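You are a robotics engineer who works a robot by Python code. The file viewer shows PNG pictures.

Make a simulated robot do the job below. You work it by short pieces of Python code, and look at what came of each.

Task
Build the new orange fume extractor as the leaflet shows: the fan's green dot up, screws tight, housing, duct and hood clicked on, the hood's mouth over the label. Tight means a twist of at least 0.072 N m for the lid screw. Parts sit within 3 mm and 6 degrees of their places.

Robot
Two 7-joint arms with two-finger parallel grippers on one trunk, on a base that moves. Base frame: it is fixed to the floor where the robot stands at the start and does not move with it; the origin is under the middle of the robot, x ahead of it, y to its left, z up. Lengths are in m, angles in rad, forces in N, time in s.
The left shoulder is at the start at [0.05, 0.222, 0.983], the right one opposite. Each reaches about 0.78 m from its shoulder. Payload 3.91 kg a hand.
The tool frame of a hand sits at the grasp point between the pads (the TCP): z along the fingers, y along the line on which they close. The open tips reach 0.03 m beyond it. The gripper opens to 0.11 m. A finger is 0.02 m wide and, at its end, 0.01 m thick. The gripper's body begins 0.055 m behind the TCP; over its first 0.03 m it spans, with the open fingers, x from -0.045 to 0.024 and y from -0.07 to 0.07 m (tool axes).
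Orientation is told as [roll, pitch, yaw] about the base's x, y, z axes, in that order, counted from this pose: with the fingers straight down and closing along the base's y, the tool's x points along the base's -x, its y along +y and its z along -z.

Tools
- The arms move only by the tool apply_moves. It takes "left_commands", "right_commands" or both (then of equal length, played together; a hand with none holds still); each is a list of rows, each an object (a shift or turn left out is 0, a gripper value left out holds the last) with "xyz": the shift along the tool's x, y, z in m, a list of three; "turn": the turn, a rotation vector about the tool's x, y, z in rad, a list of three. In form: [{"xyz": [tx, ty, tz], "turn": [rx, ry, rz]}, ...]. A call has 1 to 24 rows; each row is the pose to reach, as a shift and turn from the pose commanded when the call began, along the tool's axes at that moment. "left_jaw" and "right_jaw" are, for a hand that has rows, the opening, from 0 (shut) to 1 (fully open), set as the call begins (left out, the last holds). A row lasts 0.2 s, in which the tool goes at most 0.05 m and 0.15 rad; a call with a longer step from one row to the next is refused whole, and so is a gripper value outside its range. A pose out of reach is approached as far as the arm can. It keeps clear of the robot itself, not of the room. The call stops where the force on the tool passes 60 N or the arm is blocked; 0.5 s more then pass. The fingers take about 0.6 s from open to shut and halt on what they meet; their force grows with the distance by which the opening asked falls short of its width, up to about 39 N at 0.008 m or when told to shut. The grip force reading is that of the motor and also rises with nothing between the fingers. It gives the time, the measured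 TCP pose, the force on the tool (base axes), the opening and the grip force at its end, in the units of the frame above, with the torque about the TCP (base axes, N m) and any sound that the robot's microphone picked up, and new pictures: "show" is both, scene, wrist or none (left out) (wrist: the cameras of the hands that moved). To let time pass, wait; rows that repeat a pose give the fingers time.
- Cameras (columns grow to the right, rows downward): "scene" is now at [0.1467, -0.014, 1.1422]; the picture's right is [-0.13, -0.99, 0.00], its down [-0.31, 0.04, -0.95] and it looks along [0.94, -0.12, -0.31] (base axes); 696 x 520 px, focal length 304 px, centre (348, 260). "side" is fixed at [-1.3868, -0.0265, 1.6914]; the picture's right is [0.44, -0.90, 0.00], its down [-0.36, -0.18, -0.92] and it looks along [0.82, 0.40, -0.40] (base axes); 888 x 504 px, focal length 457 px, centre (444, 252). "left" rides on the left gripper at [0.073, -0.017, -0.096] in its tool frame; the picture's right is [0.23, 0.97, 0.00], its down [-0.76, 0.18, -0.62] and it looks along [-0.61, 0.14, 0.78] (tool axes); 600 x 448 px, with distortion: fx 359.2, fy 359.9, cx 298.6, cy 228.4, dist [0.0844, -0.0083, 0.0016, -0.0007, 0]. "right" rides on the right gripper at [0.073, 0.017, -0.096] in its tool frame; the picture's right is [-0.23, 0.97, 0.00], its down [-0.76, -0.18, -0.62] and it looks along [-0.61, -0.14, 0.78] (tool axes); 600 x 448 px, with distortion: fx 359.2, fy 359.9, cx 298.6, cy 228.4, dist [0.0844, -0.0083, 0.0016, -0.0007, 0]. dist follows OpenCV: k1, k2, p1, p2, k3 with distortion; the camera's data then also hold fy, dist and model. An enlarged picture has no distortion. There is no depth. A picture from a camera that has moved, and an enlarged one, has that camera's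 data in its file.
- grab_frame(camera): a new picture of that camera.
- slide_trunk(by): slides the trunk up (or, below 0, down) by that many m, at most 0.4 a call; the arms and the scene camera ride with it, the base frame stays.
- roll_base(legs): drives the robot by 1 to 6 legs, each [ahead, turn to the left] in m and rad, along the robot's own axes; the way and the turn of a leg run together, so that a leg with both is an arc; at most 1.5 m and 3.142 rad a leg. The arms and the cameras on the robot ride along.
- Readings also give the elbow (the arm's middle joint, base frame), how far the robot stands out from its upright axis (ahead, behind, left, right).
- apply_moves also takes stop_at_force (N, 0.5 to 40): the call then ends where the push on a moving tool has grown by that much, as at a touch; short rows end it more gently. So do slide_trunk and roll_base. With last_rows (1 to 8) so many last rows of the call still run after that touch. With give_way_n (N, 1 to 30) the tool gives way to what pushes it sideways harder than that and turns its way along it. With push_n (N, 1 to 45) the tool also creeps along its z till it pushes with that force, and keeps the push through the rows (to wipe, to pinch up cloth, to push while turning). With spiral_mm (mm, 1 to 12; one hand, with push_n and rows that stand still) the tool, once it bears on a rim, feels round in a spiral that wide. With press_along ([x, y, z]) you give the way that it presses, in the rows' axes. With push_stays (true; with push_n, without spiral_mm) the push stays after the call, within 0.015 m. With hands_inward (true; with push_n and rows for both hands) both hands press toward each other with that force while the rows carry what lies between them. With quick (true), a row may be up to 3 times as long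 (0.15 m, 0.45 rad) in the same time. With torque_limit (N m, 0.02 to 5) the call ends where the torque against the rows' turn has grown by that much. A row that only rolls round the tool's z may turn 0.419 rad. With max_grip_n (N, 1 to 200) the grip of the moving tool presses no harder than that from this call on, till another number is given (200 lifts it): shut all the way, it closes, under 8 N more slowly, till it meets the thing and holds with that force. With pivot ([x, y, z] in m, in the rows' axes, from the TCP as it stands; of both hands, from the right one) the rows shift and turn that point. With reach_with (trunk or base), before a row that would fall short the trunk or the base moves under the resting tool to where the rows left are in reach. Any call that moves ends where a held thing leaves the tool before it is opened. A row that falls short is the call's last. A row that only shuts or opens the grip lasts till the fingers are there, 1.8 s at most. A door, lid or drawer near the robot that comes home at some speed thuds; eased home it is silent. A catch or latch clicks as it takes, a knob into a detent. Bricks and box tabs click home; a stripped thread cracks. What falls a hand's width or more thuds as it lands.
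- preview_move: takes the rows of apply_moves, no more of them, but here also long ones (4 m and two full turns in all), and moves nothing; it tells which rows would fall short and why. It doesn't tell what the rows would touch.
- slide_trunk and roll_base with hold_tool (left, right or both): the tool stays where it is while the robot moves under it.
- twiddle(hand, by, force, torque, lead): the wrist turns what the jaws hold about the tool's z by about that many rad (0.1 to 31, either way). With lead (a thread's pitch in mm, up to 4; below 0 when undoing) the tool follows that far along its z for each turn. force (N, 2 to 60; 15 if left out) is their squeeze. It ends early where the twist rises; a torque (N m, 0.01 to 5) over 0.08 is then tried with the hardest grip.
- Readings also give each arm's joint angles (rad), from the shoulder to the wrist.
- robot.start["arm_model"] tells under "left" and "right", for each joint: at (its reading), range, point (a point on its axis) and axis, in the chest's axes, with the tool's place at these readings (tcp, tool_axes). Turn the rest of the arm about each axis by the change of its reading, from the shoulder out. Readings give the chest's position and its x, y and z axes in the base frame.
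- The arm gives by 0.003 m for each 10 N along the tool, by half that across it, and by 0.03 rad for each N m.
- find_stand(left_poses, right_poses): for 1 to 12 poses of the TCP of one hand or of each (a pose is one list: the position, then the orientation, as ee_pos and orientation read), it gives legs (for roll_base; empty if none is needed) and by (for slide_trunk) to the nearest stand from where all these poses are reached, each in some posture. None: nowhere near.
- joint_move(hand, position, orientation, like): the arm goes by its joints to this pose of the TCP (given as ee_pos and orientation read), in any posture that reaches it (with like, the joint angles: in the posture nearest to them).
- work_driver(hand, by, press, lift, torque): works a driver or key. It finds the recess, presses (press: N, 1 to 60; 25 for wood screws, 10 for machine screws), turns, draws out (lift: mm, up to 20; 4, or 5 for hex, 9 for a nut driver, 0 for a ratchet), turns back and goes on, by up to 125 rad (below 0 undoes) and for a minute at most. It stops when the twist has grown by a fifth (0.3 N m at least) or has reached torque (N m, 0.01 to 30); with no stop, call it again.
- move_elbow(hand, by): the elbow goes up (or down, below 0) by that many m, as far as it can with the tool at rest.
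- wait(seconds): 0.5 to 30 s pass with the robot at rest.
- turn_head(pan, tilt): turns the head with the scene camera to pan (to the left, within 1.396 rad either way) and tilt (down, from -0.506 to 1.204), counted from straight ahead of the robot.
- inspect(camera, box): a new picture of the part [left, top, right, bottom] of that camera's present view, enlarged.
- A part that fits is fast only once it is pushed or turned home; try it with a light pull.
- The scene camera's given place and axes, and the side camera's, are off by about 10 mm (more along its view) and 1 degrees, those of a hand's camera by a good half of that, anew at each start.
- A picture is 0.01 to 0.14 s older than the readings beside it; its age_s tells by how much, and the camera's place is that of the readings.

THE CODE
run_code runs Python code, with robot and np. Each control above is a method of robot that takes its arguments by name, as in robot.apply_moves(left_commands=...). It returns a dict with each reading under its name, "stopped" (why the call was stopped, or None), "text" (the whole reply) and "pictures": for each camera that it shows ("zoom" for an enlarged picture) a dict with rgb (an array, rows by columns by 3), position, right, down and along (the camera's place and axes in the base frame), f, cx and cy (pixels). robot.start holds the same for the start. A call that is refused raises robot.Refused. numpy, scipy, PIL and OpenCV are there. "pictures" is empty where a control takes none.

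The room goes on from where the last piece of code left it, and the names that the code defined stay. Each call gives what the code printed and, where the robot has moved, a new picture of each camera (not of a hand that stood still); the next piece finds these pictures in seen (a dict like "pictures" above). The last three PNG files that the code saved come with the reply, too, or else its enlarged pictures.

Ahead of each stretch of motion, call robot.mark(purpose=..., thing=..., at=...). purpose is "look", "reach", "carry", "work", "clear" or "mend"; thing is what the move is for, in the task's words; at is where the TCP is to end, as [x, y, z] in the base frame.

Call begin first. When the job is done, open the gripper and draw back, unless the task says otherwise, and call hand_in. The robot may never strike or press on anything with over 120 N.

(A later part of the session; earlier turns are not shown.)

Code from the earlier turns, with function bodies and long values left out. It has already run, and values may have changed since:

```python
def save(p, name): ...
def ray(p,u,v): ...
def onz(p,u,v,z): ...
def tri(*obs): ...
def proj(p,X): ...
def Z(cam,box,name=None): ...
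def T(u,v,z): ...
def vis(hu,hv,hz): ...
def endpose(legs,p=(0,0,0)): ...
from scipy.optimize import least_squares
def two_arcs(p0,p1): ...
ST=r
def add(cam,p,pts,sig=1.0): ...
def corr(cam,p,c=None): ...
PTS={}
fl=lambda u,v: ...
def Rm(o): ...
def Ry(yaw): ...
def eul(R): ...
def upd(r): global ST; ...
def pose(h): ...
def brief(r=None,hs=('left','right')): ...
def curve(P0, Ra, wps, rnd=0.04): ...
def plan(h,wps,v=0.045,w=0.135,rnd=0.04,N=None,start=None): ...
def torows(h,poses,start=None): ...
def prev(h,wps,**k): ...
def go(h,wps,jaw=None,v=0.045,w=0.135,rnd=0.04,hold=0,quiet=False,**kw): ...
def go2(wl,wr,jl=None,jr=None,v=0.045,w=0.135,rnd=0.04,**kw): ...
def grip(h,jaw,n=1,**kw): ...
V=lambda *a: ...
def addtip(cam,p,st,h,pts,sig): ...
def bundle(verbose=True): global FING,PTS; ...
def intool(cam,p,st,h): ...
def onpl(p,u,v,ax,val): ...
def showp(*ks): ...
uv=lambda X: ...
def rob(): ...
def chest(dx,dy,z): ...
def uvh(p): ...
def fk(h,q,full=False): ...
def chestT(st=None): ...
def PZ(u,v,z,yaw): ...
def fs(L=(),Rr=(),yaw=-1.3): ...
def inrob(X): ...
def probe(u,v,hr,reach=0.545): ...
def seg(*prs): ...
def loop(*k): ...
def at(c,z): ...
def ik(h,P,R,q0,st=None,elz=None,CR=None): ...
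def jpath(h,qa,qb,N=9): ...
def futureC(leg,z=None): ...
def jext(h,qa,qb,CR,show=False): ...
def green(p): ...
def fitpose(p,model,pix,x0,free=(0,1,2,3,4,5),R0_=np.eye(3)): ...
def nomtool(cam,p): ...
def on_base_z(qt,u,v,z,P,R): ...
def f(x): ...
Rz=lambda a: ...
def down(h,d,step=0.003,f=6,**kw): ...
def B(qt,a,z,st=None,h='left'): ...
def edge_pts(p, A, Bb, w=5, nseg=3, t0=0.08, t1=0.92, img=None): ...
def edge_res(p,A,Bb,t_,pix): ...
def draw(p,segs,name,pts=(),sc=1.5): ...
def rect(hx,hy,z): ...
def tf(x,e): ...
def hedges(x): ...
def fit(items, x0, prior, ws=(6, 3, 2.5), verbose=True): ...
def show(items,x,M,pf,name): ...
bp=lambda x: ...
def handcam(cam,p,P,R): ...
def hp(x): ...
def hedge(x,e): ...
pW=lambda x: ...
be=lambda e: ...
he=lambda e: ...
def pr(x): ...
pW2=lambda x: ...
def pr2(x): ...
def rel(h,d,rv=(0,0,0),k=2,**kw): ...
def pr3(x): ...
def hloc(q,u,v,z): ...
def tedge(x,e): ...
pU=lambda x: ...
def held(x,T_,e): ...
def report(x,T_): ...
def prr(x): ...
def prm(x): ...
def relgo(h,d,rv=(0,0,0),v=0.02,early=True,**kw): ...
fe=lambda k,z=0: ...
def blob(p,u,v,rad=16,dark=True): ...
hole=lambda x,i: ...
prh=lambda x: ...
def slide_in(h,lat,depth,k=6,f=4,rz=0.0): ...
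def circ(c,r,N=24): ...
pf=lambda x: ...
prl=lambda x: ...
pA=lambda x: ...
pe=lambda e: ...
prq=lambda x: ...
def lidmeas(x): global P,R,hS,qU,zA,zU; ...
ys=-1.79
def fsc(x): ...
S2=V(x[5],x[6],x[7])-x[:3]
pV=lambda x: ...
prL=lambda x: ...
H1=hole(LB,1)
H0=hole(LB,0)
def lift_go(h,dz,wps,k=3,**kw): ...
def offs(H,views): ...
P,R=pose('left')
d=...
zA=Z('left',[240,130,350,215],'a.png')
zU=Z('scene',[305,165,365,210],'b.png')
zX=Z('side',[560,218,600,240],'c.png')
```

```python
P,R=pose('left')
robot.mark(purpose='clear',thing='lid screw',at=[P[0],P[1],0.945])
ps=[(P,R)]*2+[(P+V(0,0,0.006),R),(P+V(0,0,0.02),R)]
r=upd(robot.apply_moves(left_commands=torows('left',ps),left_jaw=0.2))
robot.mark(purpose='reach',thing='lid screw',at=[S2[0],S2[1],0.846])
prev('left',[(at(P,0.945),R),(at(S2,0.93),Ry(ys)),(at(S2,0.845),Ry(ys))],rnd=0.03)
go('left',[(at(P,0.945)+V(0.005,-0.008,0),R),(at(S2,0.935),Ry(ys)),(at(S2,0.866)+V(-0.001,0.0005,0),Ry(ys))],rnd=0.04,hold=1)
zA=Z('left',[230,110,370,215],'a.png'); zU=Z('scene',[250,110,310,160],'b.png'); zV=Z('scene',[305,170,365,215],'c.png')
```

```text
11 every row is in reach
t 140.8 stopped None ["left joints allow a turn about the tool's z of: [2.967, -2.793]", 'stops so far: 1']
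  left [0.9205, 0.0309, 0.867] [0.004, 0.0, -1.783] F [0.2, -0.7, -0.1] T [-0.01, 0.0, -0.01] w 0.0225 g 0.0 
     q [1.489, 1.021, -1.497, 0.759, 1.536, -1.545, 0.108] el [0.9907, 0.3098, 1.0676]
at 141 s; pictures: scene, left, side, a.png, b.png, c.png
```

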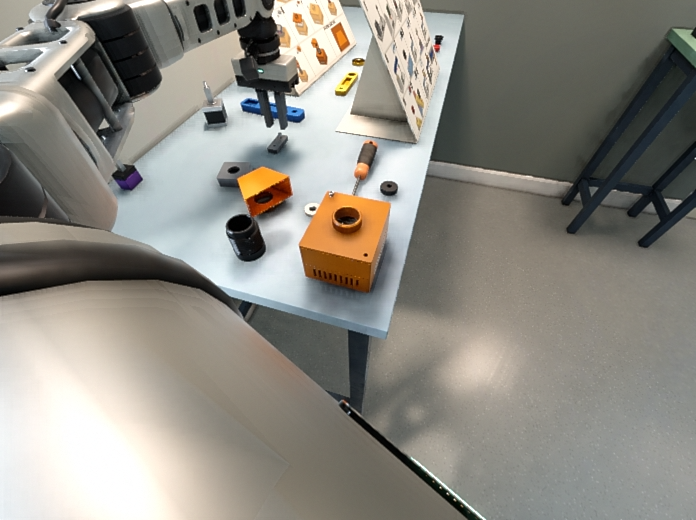

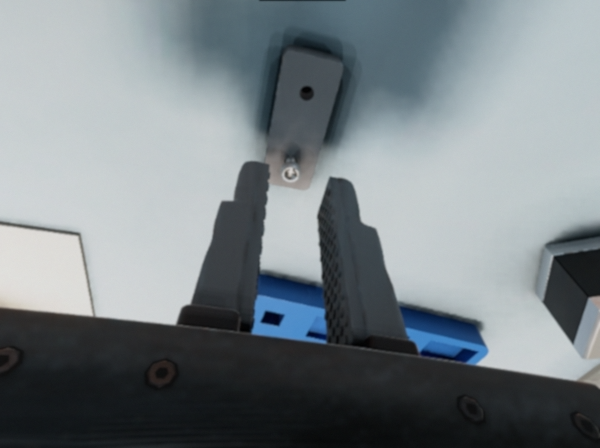

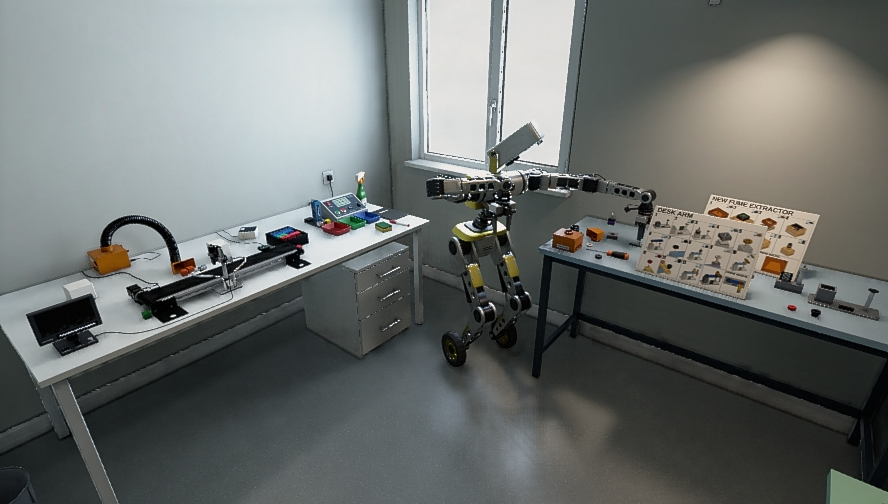

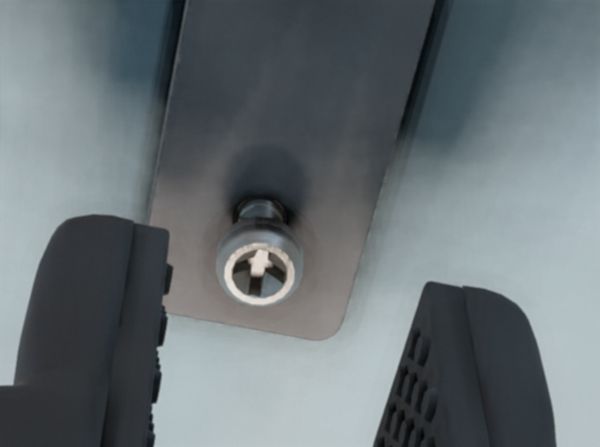

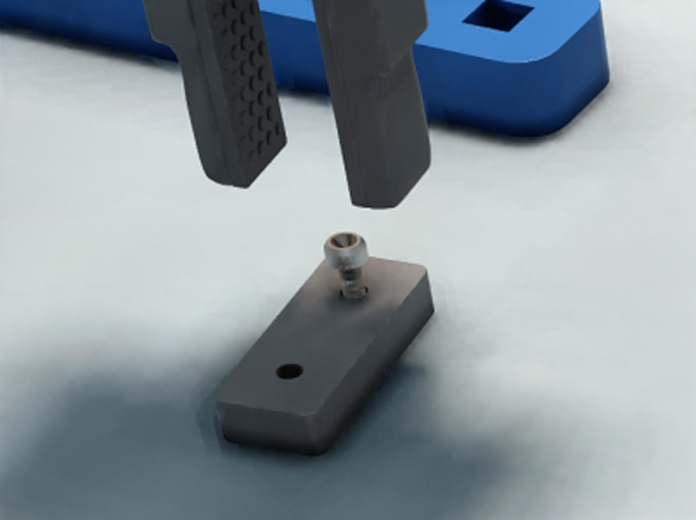

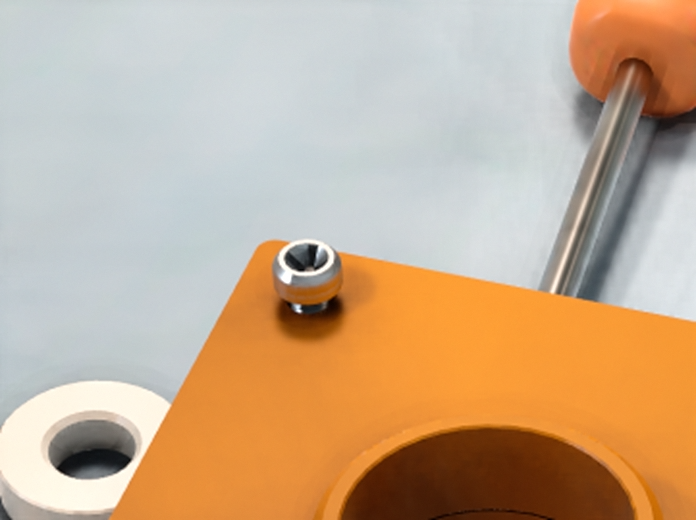

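```python
P,R=pose('left'); qU=corr('scene',zU); w=ST['left_grip_width']
def fsc(x):
    Pp=P+x[:3]; qA=handcam('left',zA,Pp,R); X=x[3:6]
    r=list((proj(qA,X)-(259,273))/1)+list((proj(qU,X)-(344,241))/1.5)
    for sx,a in((1,(247,188)),(-1,(288,141))): r+=list((proj(qU,Pp+R@V(sx*0.0098,w/2+0.001,0.0295))-a)/2.5)
    return np.r_[r,x[:3]/0.002,(x[5]-0.8203)/0.0005]
s=least_squares(fsc,np.r_[0,0,0,S2],x_scale=0.001); x=s.x; print(x,s.fun.round(1)); dd=x[3:6]-x[:3]-P; print(dd,R.T@dd)
dd2=dd+V(0,0,0.0243)
P,R=pose('left')
rows=[dict(xyz=[float(a) for a in R.T@V(dd2[0],dd2[1],dd2[2]*f)]) for f in (0.3,0.6,0.85,1.0)]
r=upd(robot.apply_moves(left_commands=rows,stop_at_force=4)); brief(r,('left',))
zA=Z('left',[230,130,370,235],'a.png'); zU=Z('scene',[250,110,310,160],'b.png')
```

```text
[-0.0011 -0.0003 -0.0009  0.918   0.0282  0.8203] [ 0.1 -0.   0.3 -0.1 -0.3 -0.  -0.3  0.1 -0.6 -0.2 -0.4  0.1]
[-0.0014 -0.0024 -0.0458] [-0.0026 -0.001   0.0458]
t 142.1 stopped None ["left joints allow a turn about the tool's z of: [2.967, -2.793]", 'stops so far: 1']
  left [0.9177, 0.0267, 0.8459] [0.003, 0.0, -1.783] F [-0.2, 1.0, -0.6] T [0.0, 0.03, 0.03] w 0.0225 g 0.1 
     q [1.47, 0.984, -1.557, 0.698, 1.587, -1.484, 0.084] el [0.9798, 0.3063, 1.0608]
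at 142 s; pictures: scene, left, side, a.png, b.png
```

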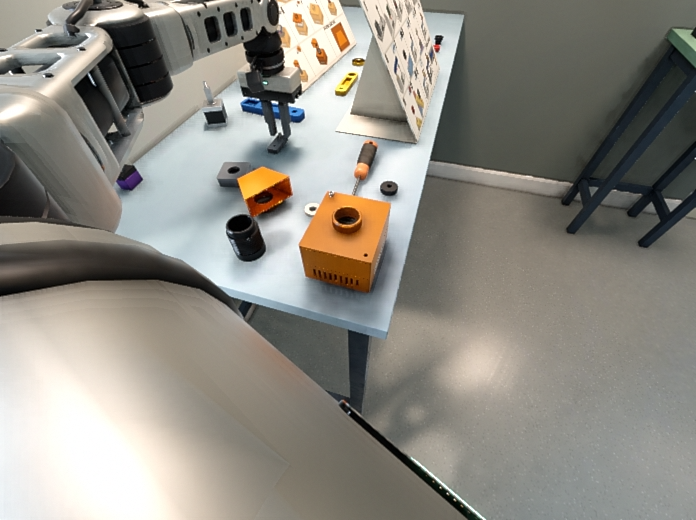

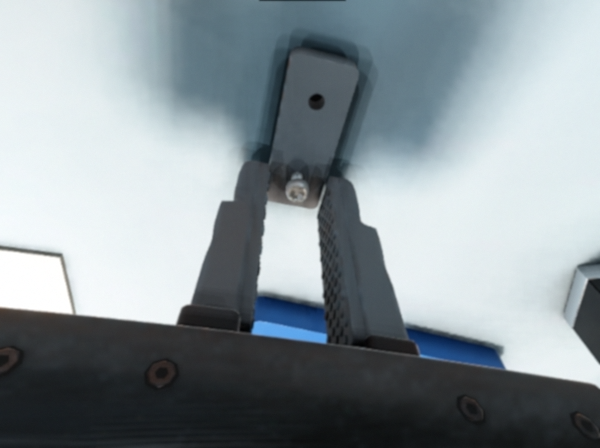

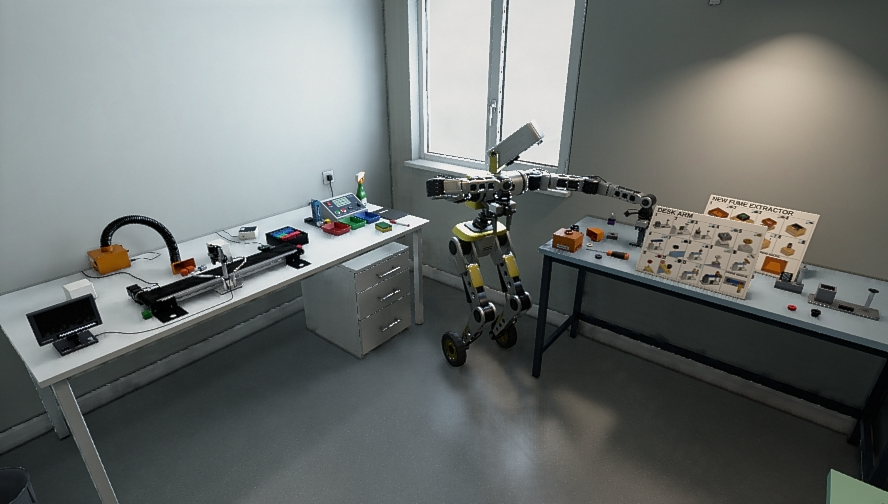

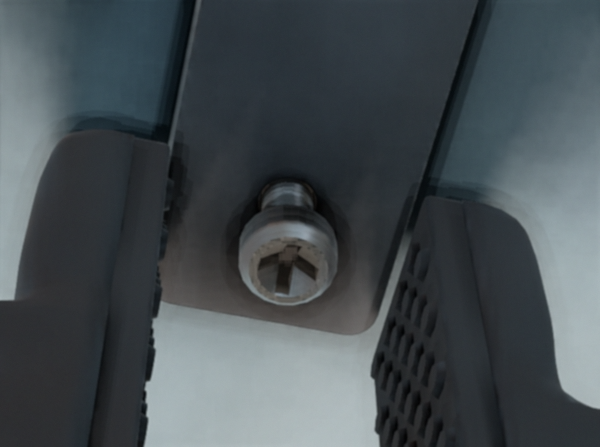

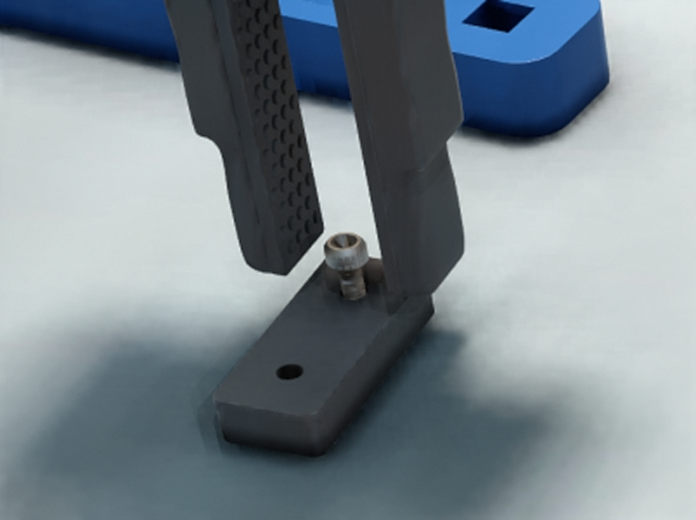

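```python
r=upd(robot.apply_moves(left_commands=[dict(xyz=[0.0005,0.0006,0.0002])]*3,left_jaw=0.0,max_grip_n=15)); brief(r,('left',))
zA=Z('left',[230,130,370,235],'c.png')
if 0.007<r['left_grip_width']<0.0095:
    robot.mark(purpose='carry',thing='lid screw',at=[H0[0],H0[1],0.907])
    P,R=pose('left')
    lift_go('left',0.016,[(at(P,0.96),R),(at(H0,0.96),Ry(ys)),(at(H0,0.925)+V(0.0015,-0.0005,0),Ry(ys))],rnd=0.03)
    zA=Z('left',[240,130,350,215],'a.png'); zU=Z('scene',[335,220,395,265],'b.png'); zX=Z('side',[540,218,580,240],'c.png')
```

```text
t 143.7 stopped None ["left joints allow a turn about the tool's z of: [2.967, -2.793]", 'stops so far: 1']
  left [0.9182, 0.0272, 0.8459] [0.002, 0.003, -1.783] F [0.3, -0.4, 1.2] T [0.01, 0.0, 0.0] w 0.0081 g 15.5 
     q [1.468, 0.986, -1.555, 0.698, 1.587, -1.484, 0.082] el [0.9827, 0.3067, 1.0599]
t 147.7 stopped None ["left joints allow a turn about the tool's z of: [4.712, -1.222]", 'stops so far: 1']
  left [0.7126, 0.4059, 0.924] [-0.003, 0.0, -1.792] F [0.6, -0.3, -0.1] T [-0.02, -0.03, 0.04] w 0.0081 g 15.0 
     q [1.7, 0.99, -1.545, 2.388, 1.716, -1.609, 1.765] el [0.9839, 0.3094, 1.0983]
at 148 s; pictures: scene, left, side, a.png, b.png, c.png
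```

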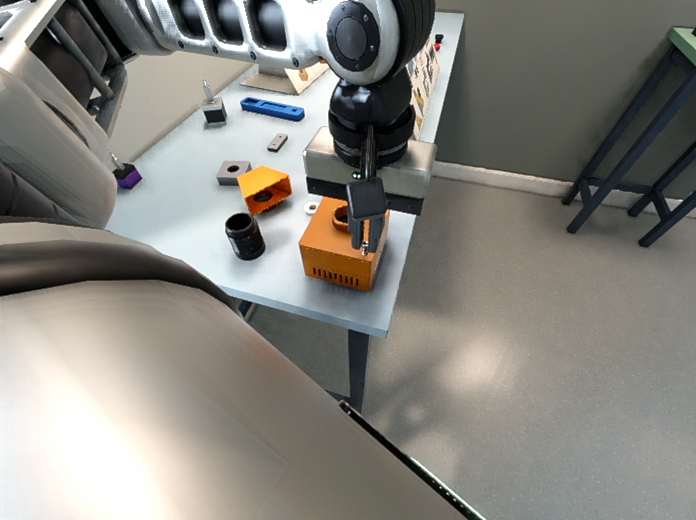

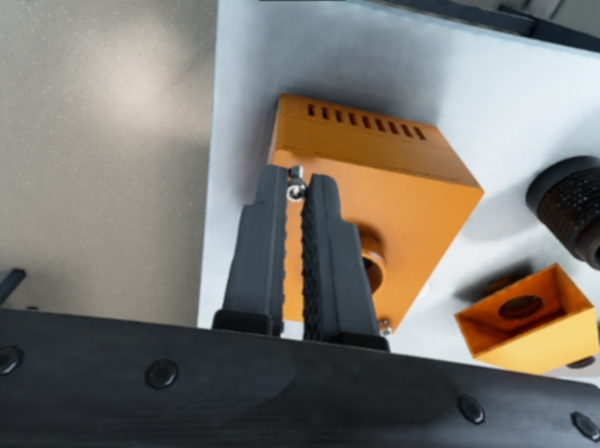

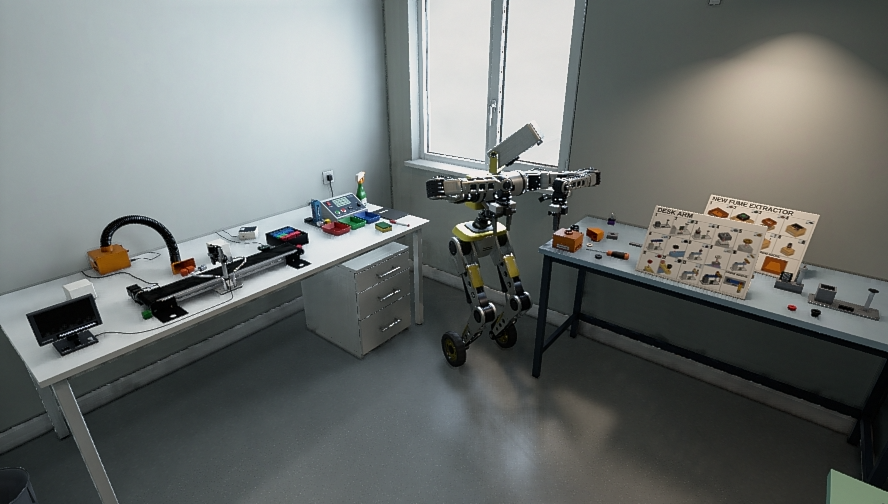

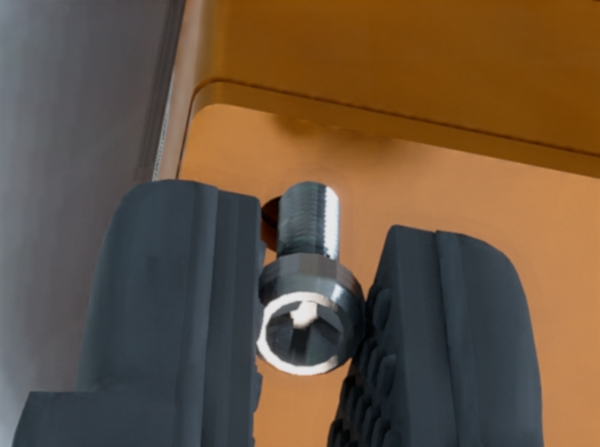

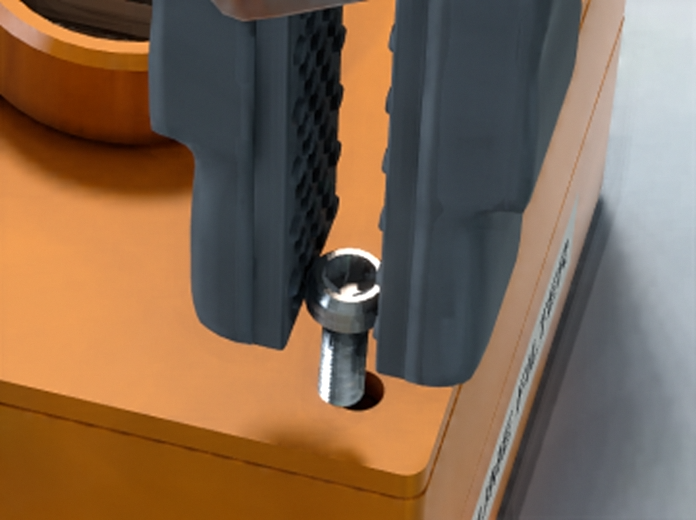

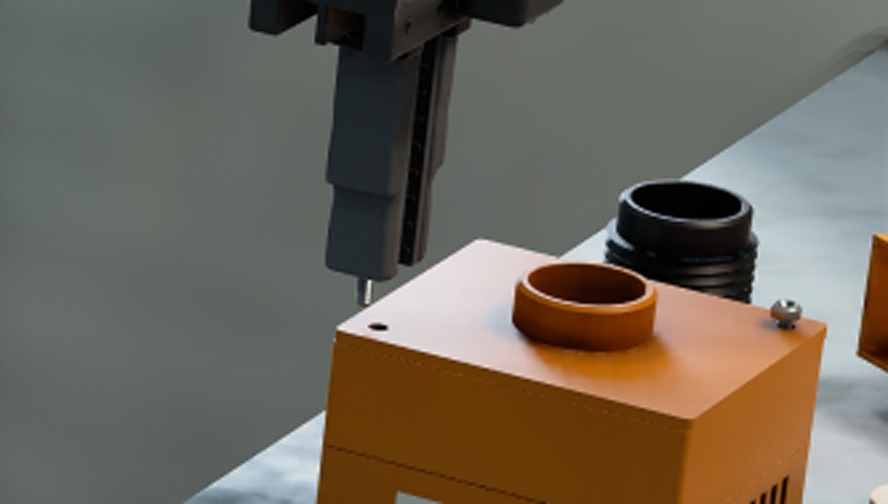

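```python
P,R=pose('left')
d=offs(H0,[(handcam('left',zA,P,R),(310,204),(293,224),3),(corr('scene',zU),(341,390),(358,391),2),(corr('side',zX),(364,303),(378,327),1.5)])
rel('left',(-d[0]*0.8,-d[1]*0.8,-(d[2]-0.0028)),k=2)
zA=Z('left',[240,130,350,215],'a.png'); zU=Z('scene',[335,220,395,265],'b.png'); zX=Z('side',[540,218,580,240],'c.png')
```

```text
offset mm [1.7  5.37 6.44] [ 0.4  0.5  0.4  0.5  0.1 -0.3]
t 148.4 stopped None ["left joints allow a turn about the tool's z of: [4.712, -1.222]", 'stops so far: 1']
  left [0.7115, 0.4011, 0.9196] [-0.001, 0.0, -1.792] F [0.7, 0.1, -0.8] T [-0.03, 0.0, -0.02] w 0.0081 g 15.7 
     q [1.688, 0.995, -1.552, 2.375, 1.698, -1.604, 1.745] el [0.9816, 0.3067, 1.098]
at 148 s; pictures: scene, left, side, a.png, b.png, c.png
```

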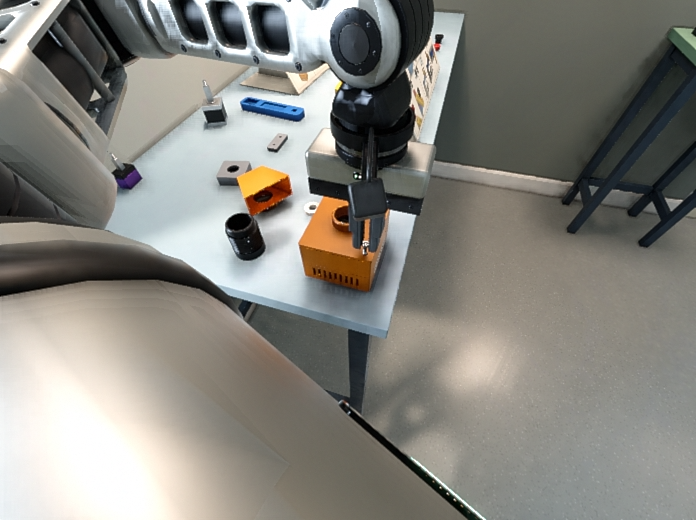

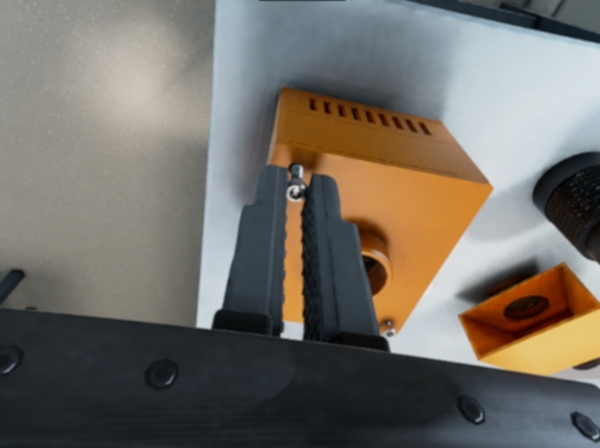

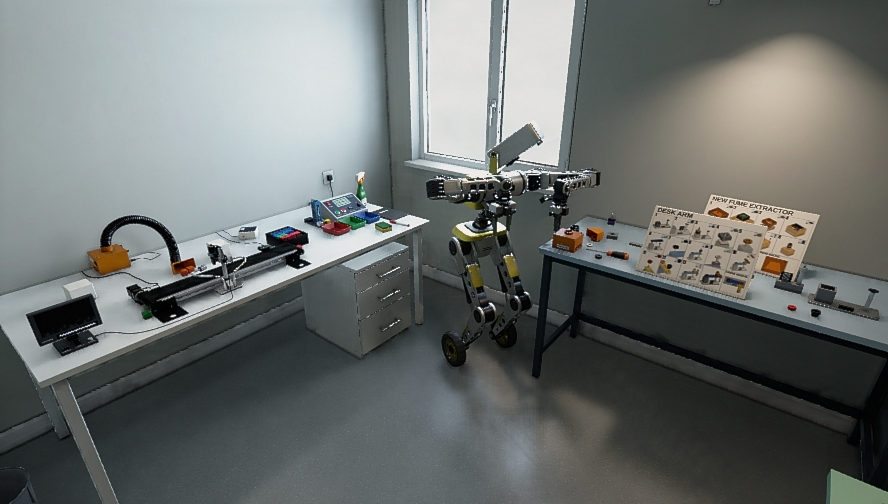

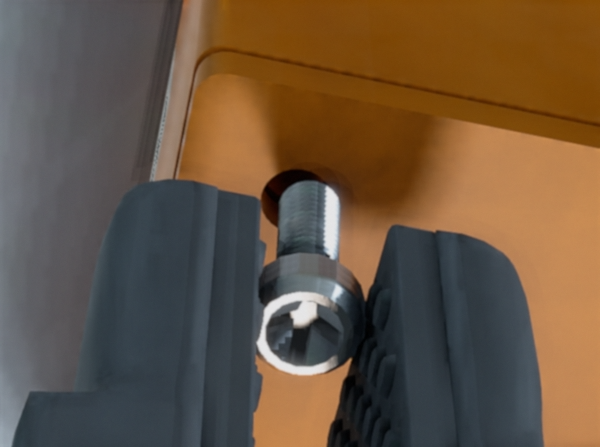

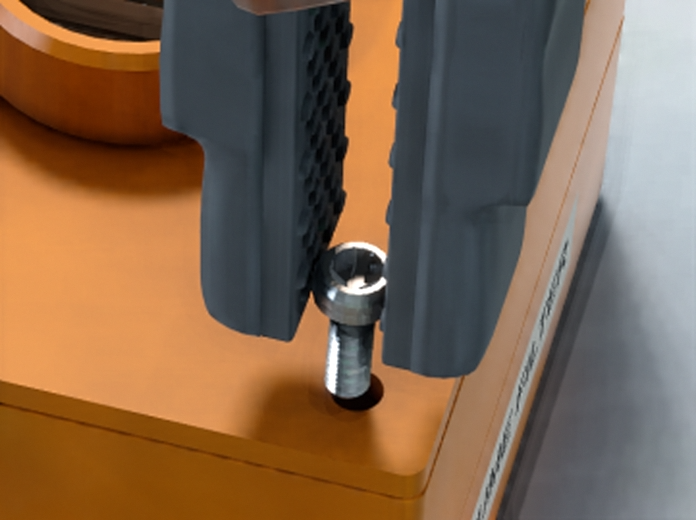

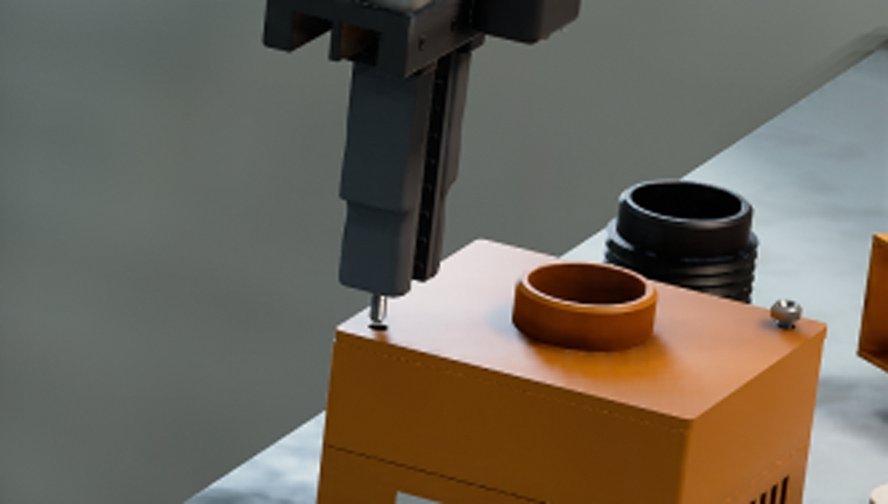

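```python
P,R=pose('left')
d=offs(H0,[(handcam('left',zA,P,R),(310,204),(296,199),2),(corr('scene',zU),(347,382),(358,391),2),(corr('side',zX),(377,319),(378,327),1.5)])
rel('left',(-d[0]*0.85,-d[1]*0.85,-0.0005),k=1)
zA=Z('left',[240,130,350,215],'a.png'); zU=Z('scene',[335,220,395,265],'b.png')
```

```text
offset mm [1.2  0.72 2.21] [ 0.1  0.2  0.2  0.4  0.2 -0.3]
t 149.1 stopped None ["left joints allow a turn about the tool's z of: [4.712, -1.222]", 'stops so far: 1']
  left [0.7092, 0.399, 0.9198] [-0.003, 0.0, -1.792] F [0.1, -0.9, 0.3] T [-0.01, -0.01, 0.0] w 0.0081 g 15.3 
     q [1.686, 0.991, -1.552, 2.368, 1.696, -1.604, 1.742] el [0.9841, 0.3076, 1.0989]
at 149 s; pictures: scene, side, a.png, b.png
```

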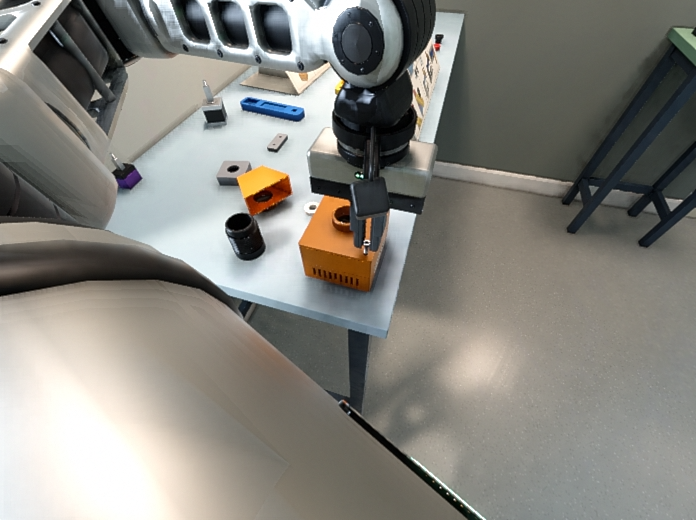

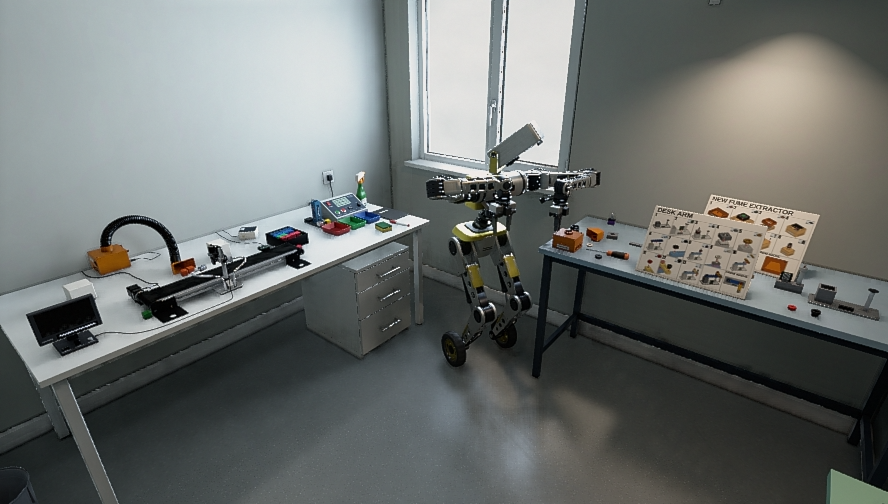

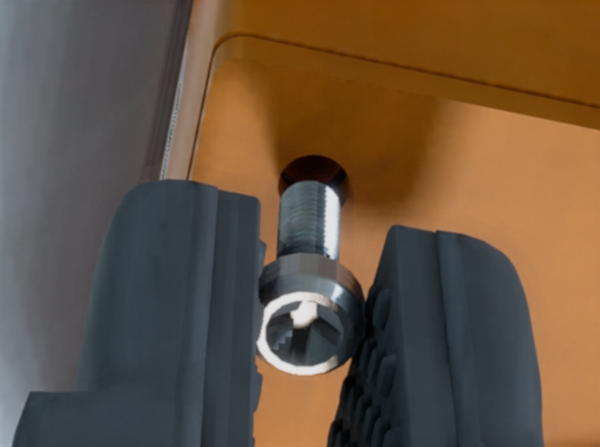

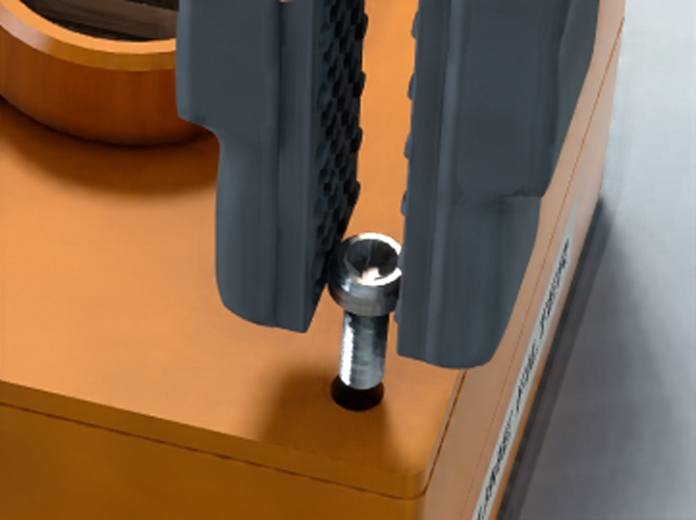

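```python
P,R=pose('left'); zX=Z('side',[540,218,580,240])
d=offs(H0,[(handcam('left',zA,P,R),(310,204),(313,184),2),(corr('scene',zU),(362,373),(358,391),2)])
r=slide_in('left',(-d[0]*0.55,-d[1]*0.45),0.0128,k=7,f=3)
zA=Z('left',[240,130,350,215],'a.png'); zU=Z('scene',[335,220,395,265],'b.png'); zX=Z('side',[540,218,580,240],'c.png')
```

```text
offset mm [-0.27 -0.37  2.72] [-0.2  0.  -0.3 -0. ]
t 151.2 stopped None ["left joints allow a turn about the tool's z of: [4.712, -1.222]", 'stops so far: 1']
  left [0.7091, 0.4002, 0.9053] [-0.003, 0.0, -1.792] F [0.5, 0.5, 1.0] T [0.0, -0.04, -0.01] w 0.0081 g 15.1 
     q [1.651, 0.991, -1.576, 2.375, 1.646, -1.581, 1.747] el [0.9871, 0.3048, 1.0893]
at 151 s; pictures: scene, left, side, a.png, b.png, c.png
```

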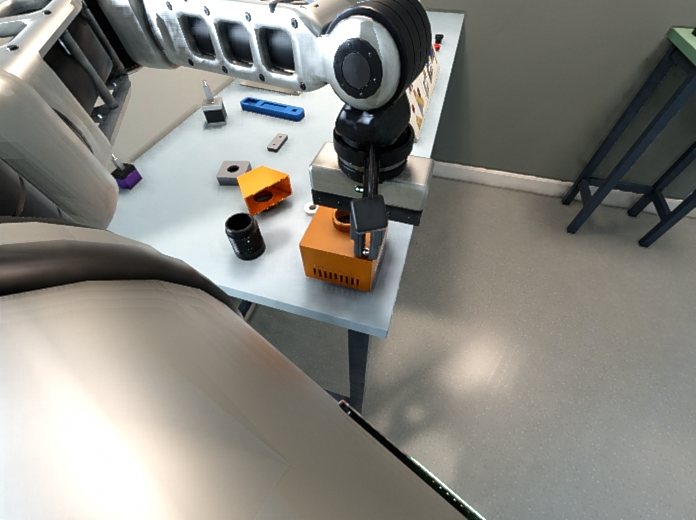

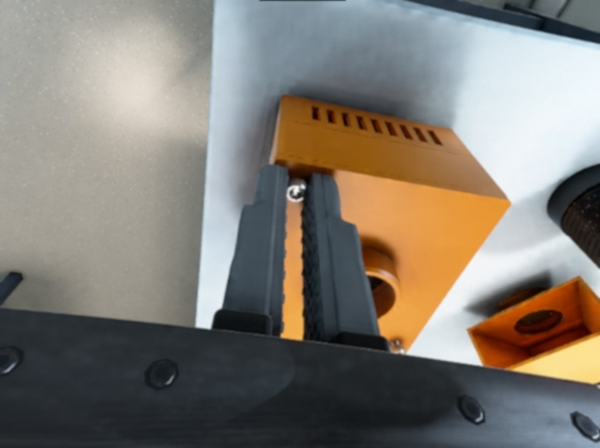

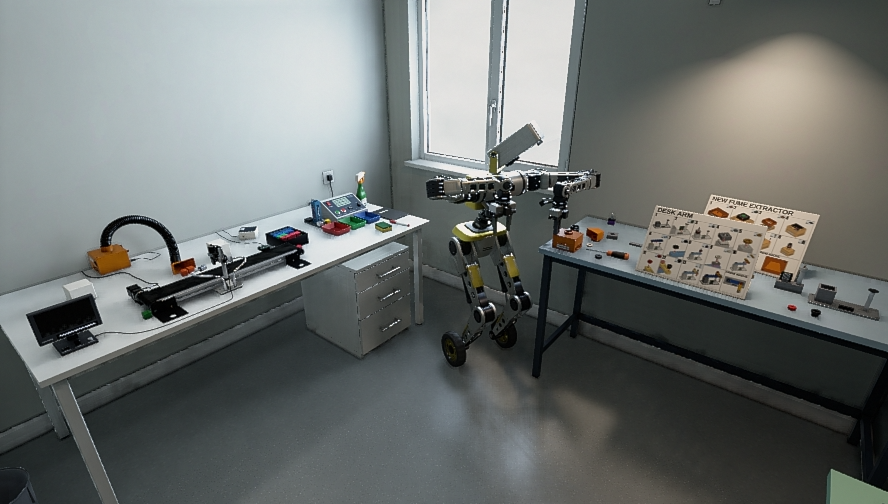

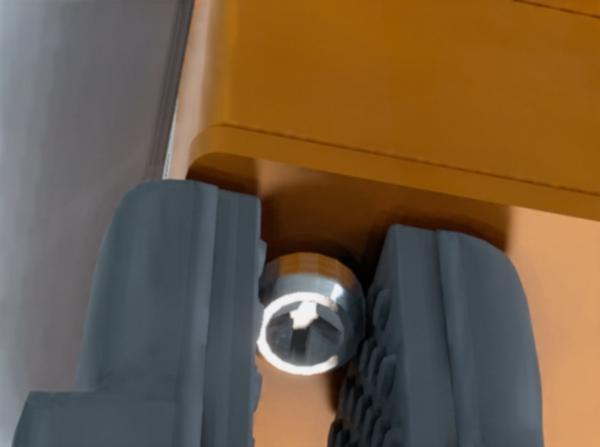

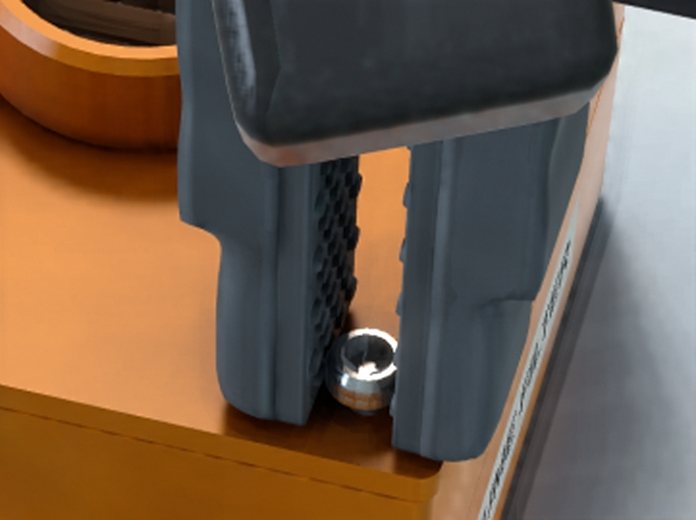

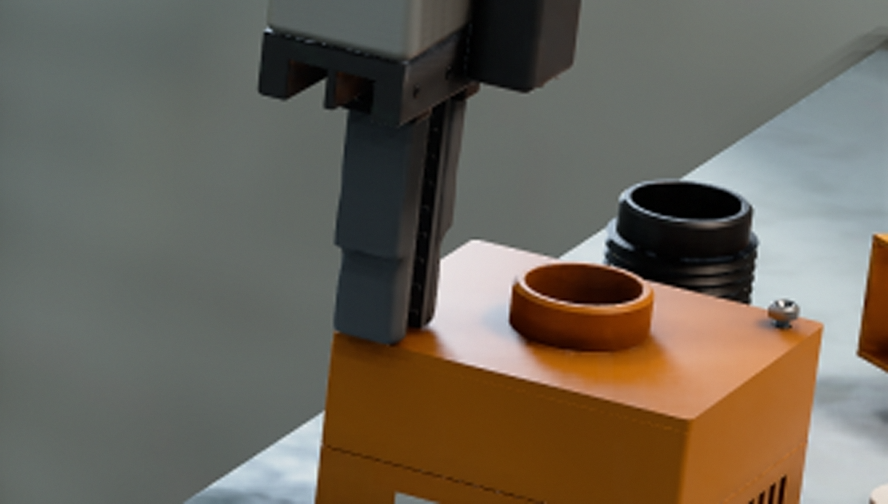

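```python
P,R=pose('left')
robot.mark(purpose='clear',thing='lid screw',at=[P[0],P[1],0.95])
ps=[(P,R)]*2+[(P+V(0,0,0.006),R),(P+V(0,0,0.022),R)]
r=upd(robot.apply_moves(left_commands=torows('left',ps),left_jaw=0.2))
G=T(0.675,0.312,0.89); yd=-1.73
robot.mark(purpose='reach',thing='screwdriver',at=[G[0],G[1],0.834])
go('left',[(at(P,0.955)+V(0,-0.01,0),R),(at(G,0.955),Ry(yd)),(G,Ry(yd))],rnd=0.04,jaw=0.48,hold=1)
zA=Z('left',[150,0,450,300],'a.png'); zU=Z('scene',[325,125,410,205],'b.png'); zX=Z('side',[575,235,645,270],'c.png'); ST15=ST
```

```text
t 154.7 stopped None ["left joints allow a turn about the tool's z of: [3.84, -2.094]", 'stops so far: 1']
  left [0.7322, 0.1416, 0.8873] [0.003, 0.002, -1.737] F [-0.1, 0.0, 0.2] T [-0.06, 0.0, 0.05] w 0.0533 g 0.1 
     q [1.555, 0.949, -1.555, 1.415, 1.562, -1.574, 0.887] el [0.9733, 0.3017, 1.0776]
at 155 s; pictures: scene, left, side, a.png, b.png, c.png
```

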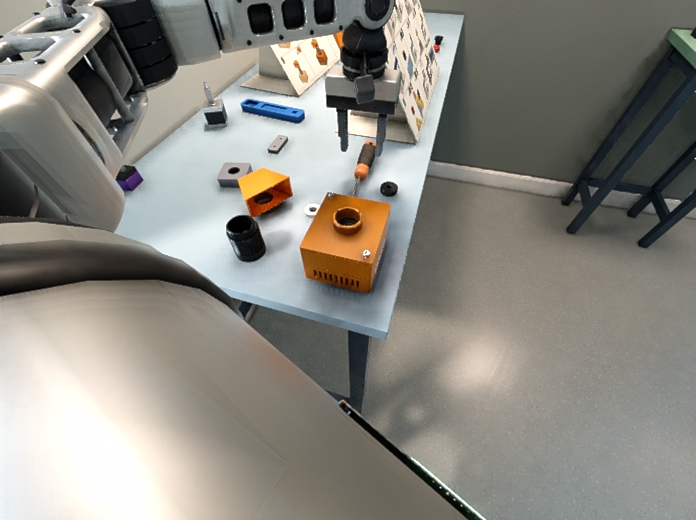

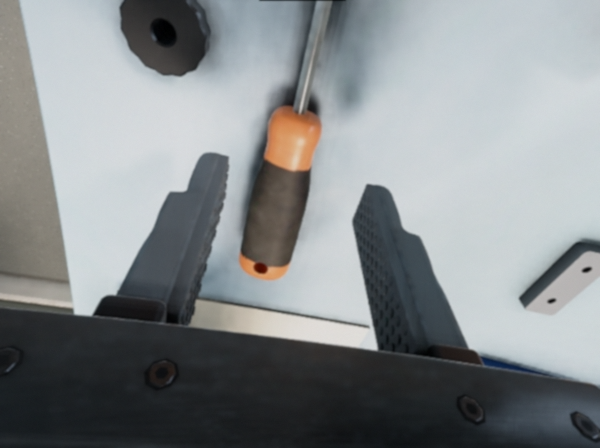

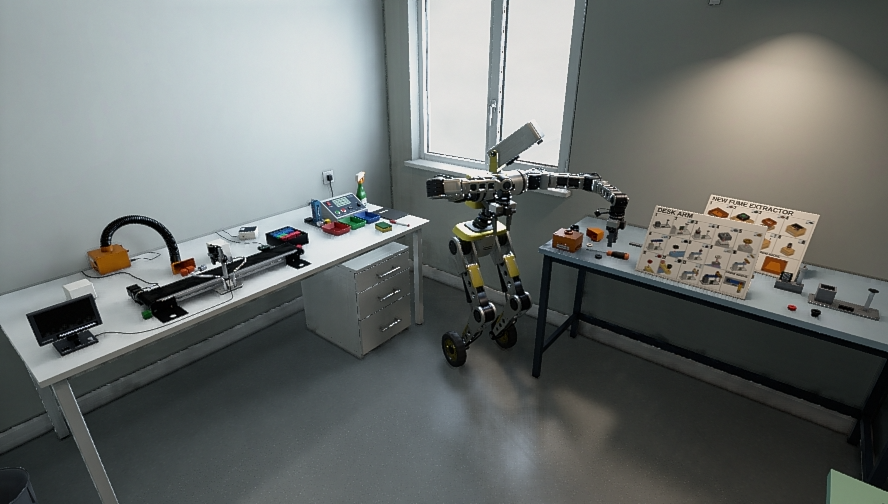

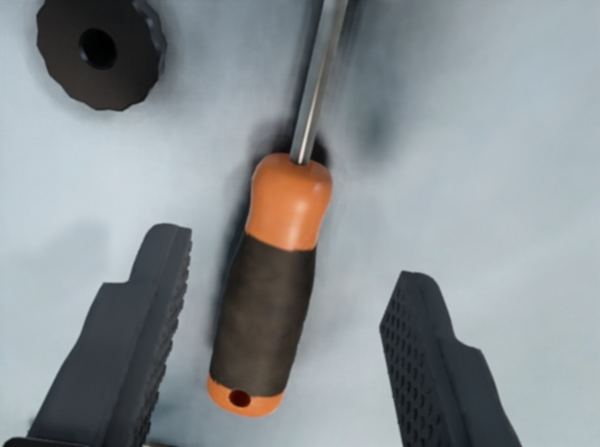

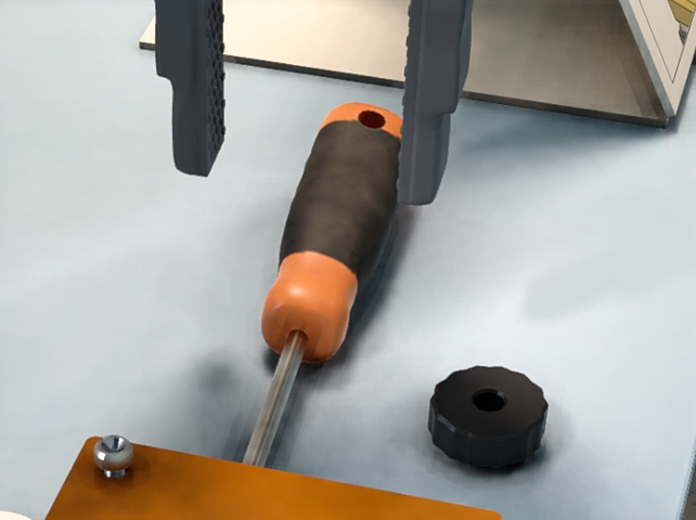

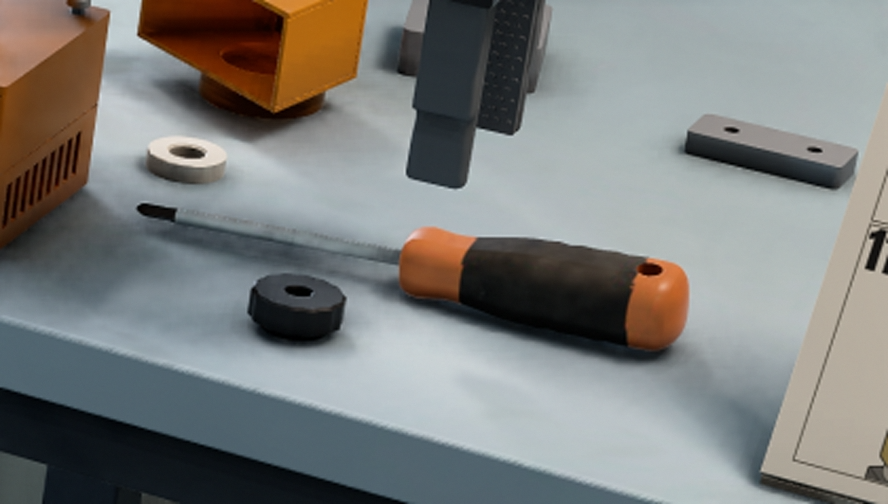

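```python
P,R=pose('left'); qA=handcam('left',zA,P+V(-0.001,0,-0.001),R); qU=corr('scene',zU); qX=corr('side',zX)
kn,e=tri((qA,97,48),(qU,489,401)); print('knob',kn,e,proj(qX,kn),PTS['knob'])
off=proj(qX,kn)-(298,291); qX['cx']-=off[0]; qX['cy']-=off[1]
sb,e=tri((qA,300,160),(qU,296,337),(qX,401,256)); print('shaft base',sb,e)
def mid(q,a,b): return (np.array(a,float)+b)/2
def fax(x):
    A=x[:3];d=V(np.cos(x[3])*np.cos(x[4]),np.sin(x[3])*np.cos(x[4]),np.sin(x[4])); r=[]
    for q,pts in [(qA,[(335,0),(300,160),(291,188),(282,240),(264,320),(247,385)]),(qU,[(254,463),(296,337),(306,310),(340,215),(361,125)]),(qX,[(177,214),(300,238),(400,256),(470,270),(560,285),(640,301)])]:
        for a in pts: r.append(edge_res(q,A-0.1*d,A+0.1*d,0.5,a))
    return np.r_[r,(A-sb)@d*1e3]
s=least_squares(fax,np.r_[sb,1.41,-0.05],x_scale=0.001); x=s.x; print(x,s.fun.round(1))
DA=x[:3]; DD=V(np.cos(x[3])*np.cos(x[4]),np.sin(x[3])*np.cos(x[4]),np.sin(x[4]))
def along(q,u,v):
    o,d=ray(q,u,v); M_=np.c_[DD,-d]; k=np.linalg.lstsq(M_,o-DA,rcond=None)[0]; return k[0],np.linalg.norm(DA+k[0]*DD-o-k[1]*d)
for nme,a in dict(tip=(137,209),rear=(689,307),cap=(425,227),neck=(470,238),belly=(545,240),rearcap=(660,259)).items(): print(nme,np.round(along(qX,*a),4))
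for a in [(250,190),(332,190),(245,230),(317,243),(222,290),(310,310),(209,370),(286,388)]: print(a,np.round(along(qA,*a),4))
```

```text
knob [0.675  0.1861 0.8136] [0.0006, 0.0006] [295.7317 295.3779] [0.6755 0.1849 0.8158]
shaft base [0.7326 0.1572 0.811 ] [0.0008, 0.0007, 0.0005]
[ 0.7328  0.1572  0.8103  1.4153 -0.0572] [ 2.8  2.4 -0.5  1.7  1.  -1.9 -1.7 -1.6 -2.5 -4.6  4.1  1.  -0.2  0.4 -0.6  1.  -0.1  0. ]
tip [0.101  0.0005]
rear [-0.1037  0.0011]
cap [-0.006   0.0125]
neck [-0.0228  0.0115]
belly [-0.0493  0.0157]
rearcap [-0.0904  0.0164]
(250, 190) [-0.0133  0.0132]
(332, 190) [-0.007  0.013]
(245, 230) [-0.0276  0.0126]
(317, 243) [-0.0263  0.0126]
(222, 290) [-0.0526  0.0171]
(310, 310) [-0.0529  0.0163]
(209, 370) [-0.091   0.0172]
(286, 388) [-0.0923  0.0152]
at 155 s; pictures: none, as the robot has not moved
```

```python
xl=DD.copy(); yl=np.cross(V(0,0,-1),xl); yl/=np.linalg.norm(yl); zl_=np.cross(xl,yl); RD=np.c_[xl,yl,zl_]; print(eul(RD))
Ax=DA-0.016*DD; Ax[2]=0.8150; GD=Ax-0.020*zl_+V(0.0005,0,0); print(GD)
r=go('left',[(GD+V(0,0,0.025),RD),(GD,RD)],v=0.025,rnd=0.01,stop_at_force=5)
zA=Z('left',[150,0,450,330]); qt=nomtool('left',zA)
draw(qt,[(V(0.117,0,0.02),V(-0.088,0,0.02)),(V(0.016,-0.0125,0.02),V(0.016,0.0125,0.02))],'a.png')
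```

```text
[ 0.     -0.0572 -1.7263]
[0.731  0.1425 0.835 ]
t 157.3 stopped None ["left joints allow a turn about the tool's z of: [3.84, -1.92]", 'stops so far: 1']
  left [0.7272, 0.144, 0.8353] [-0.001, -0.053, -1.726] F [0.5, -0.2, 0.3] T [0.0, 0.0, 0.03] w 0.0533 g 0.0 
     q [1.477, 0.956, -1.614, 1.454, 1.489, -1.414, 0.934] el [0.9739, 0.3053, 1.0608]
at 157 s; pictures: scene, left, side, a.png
```

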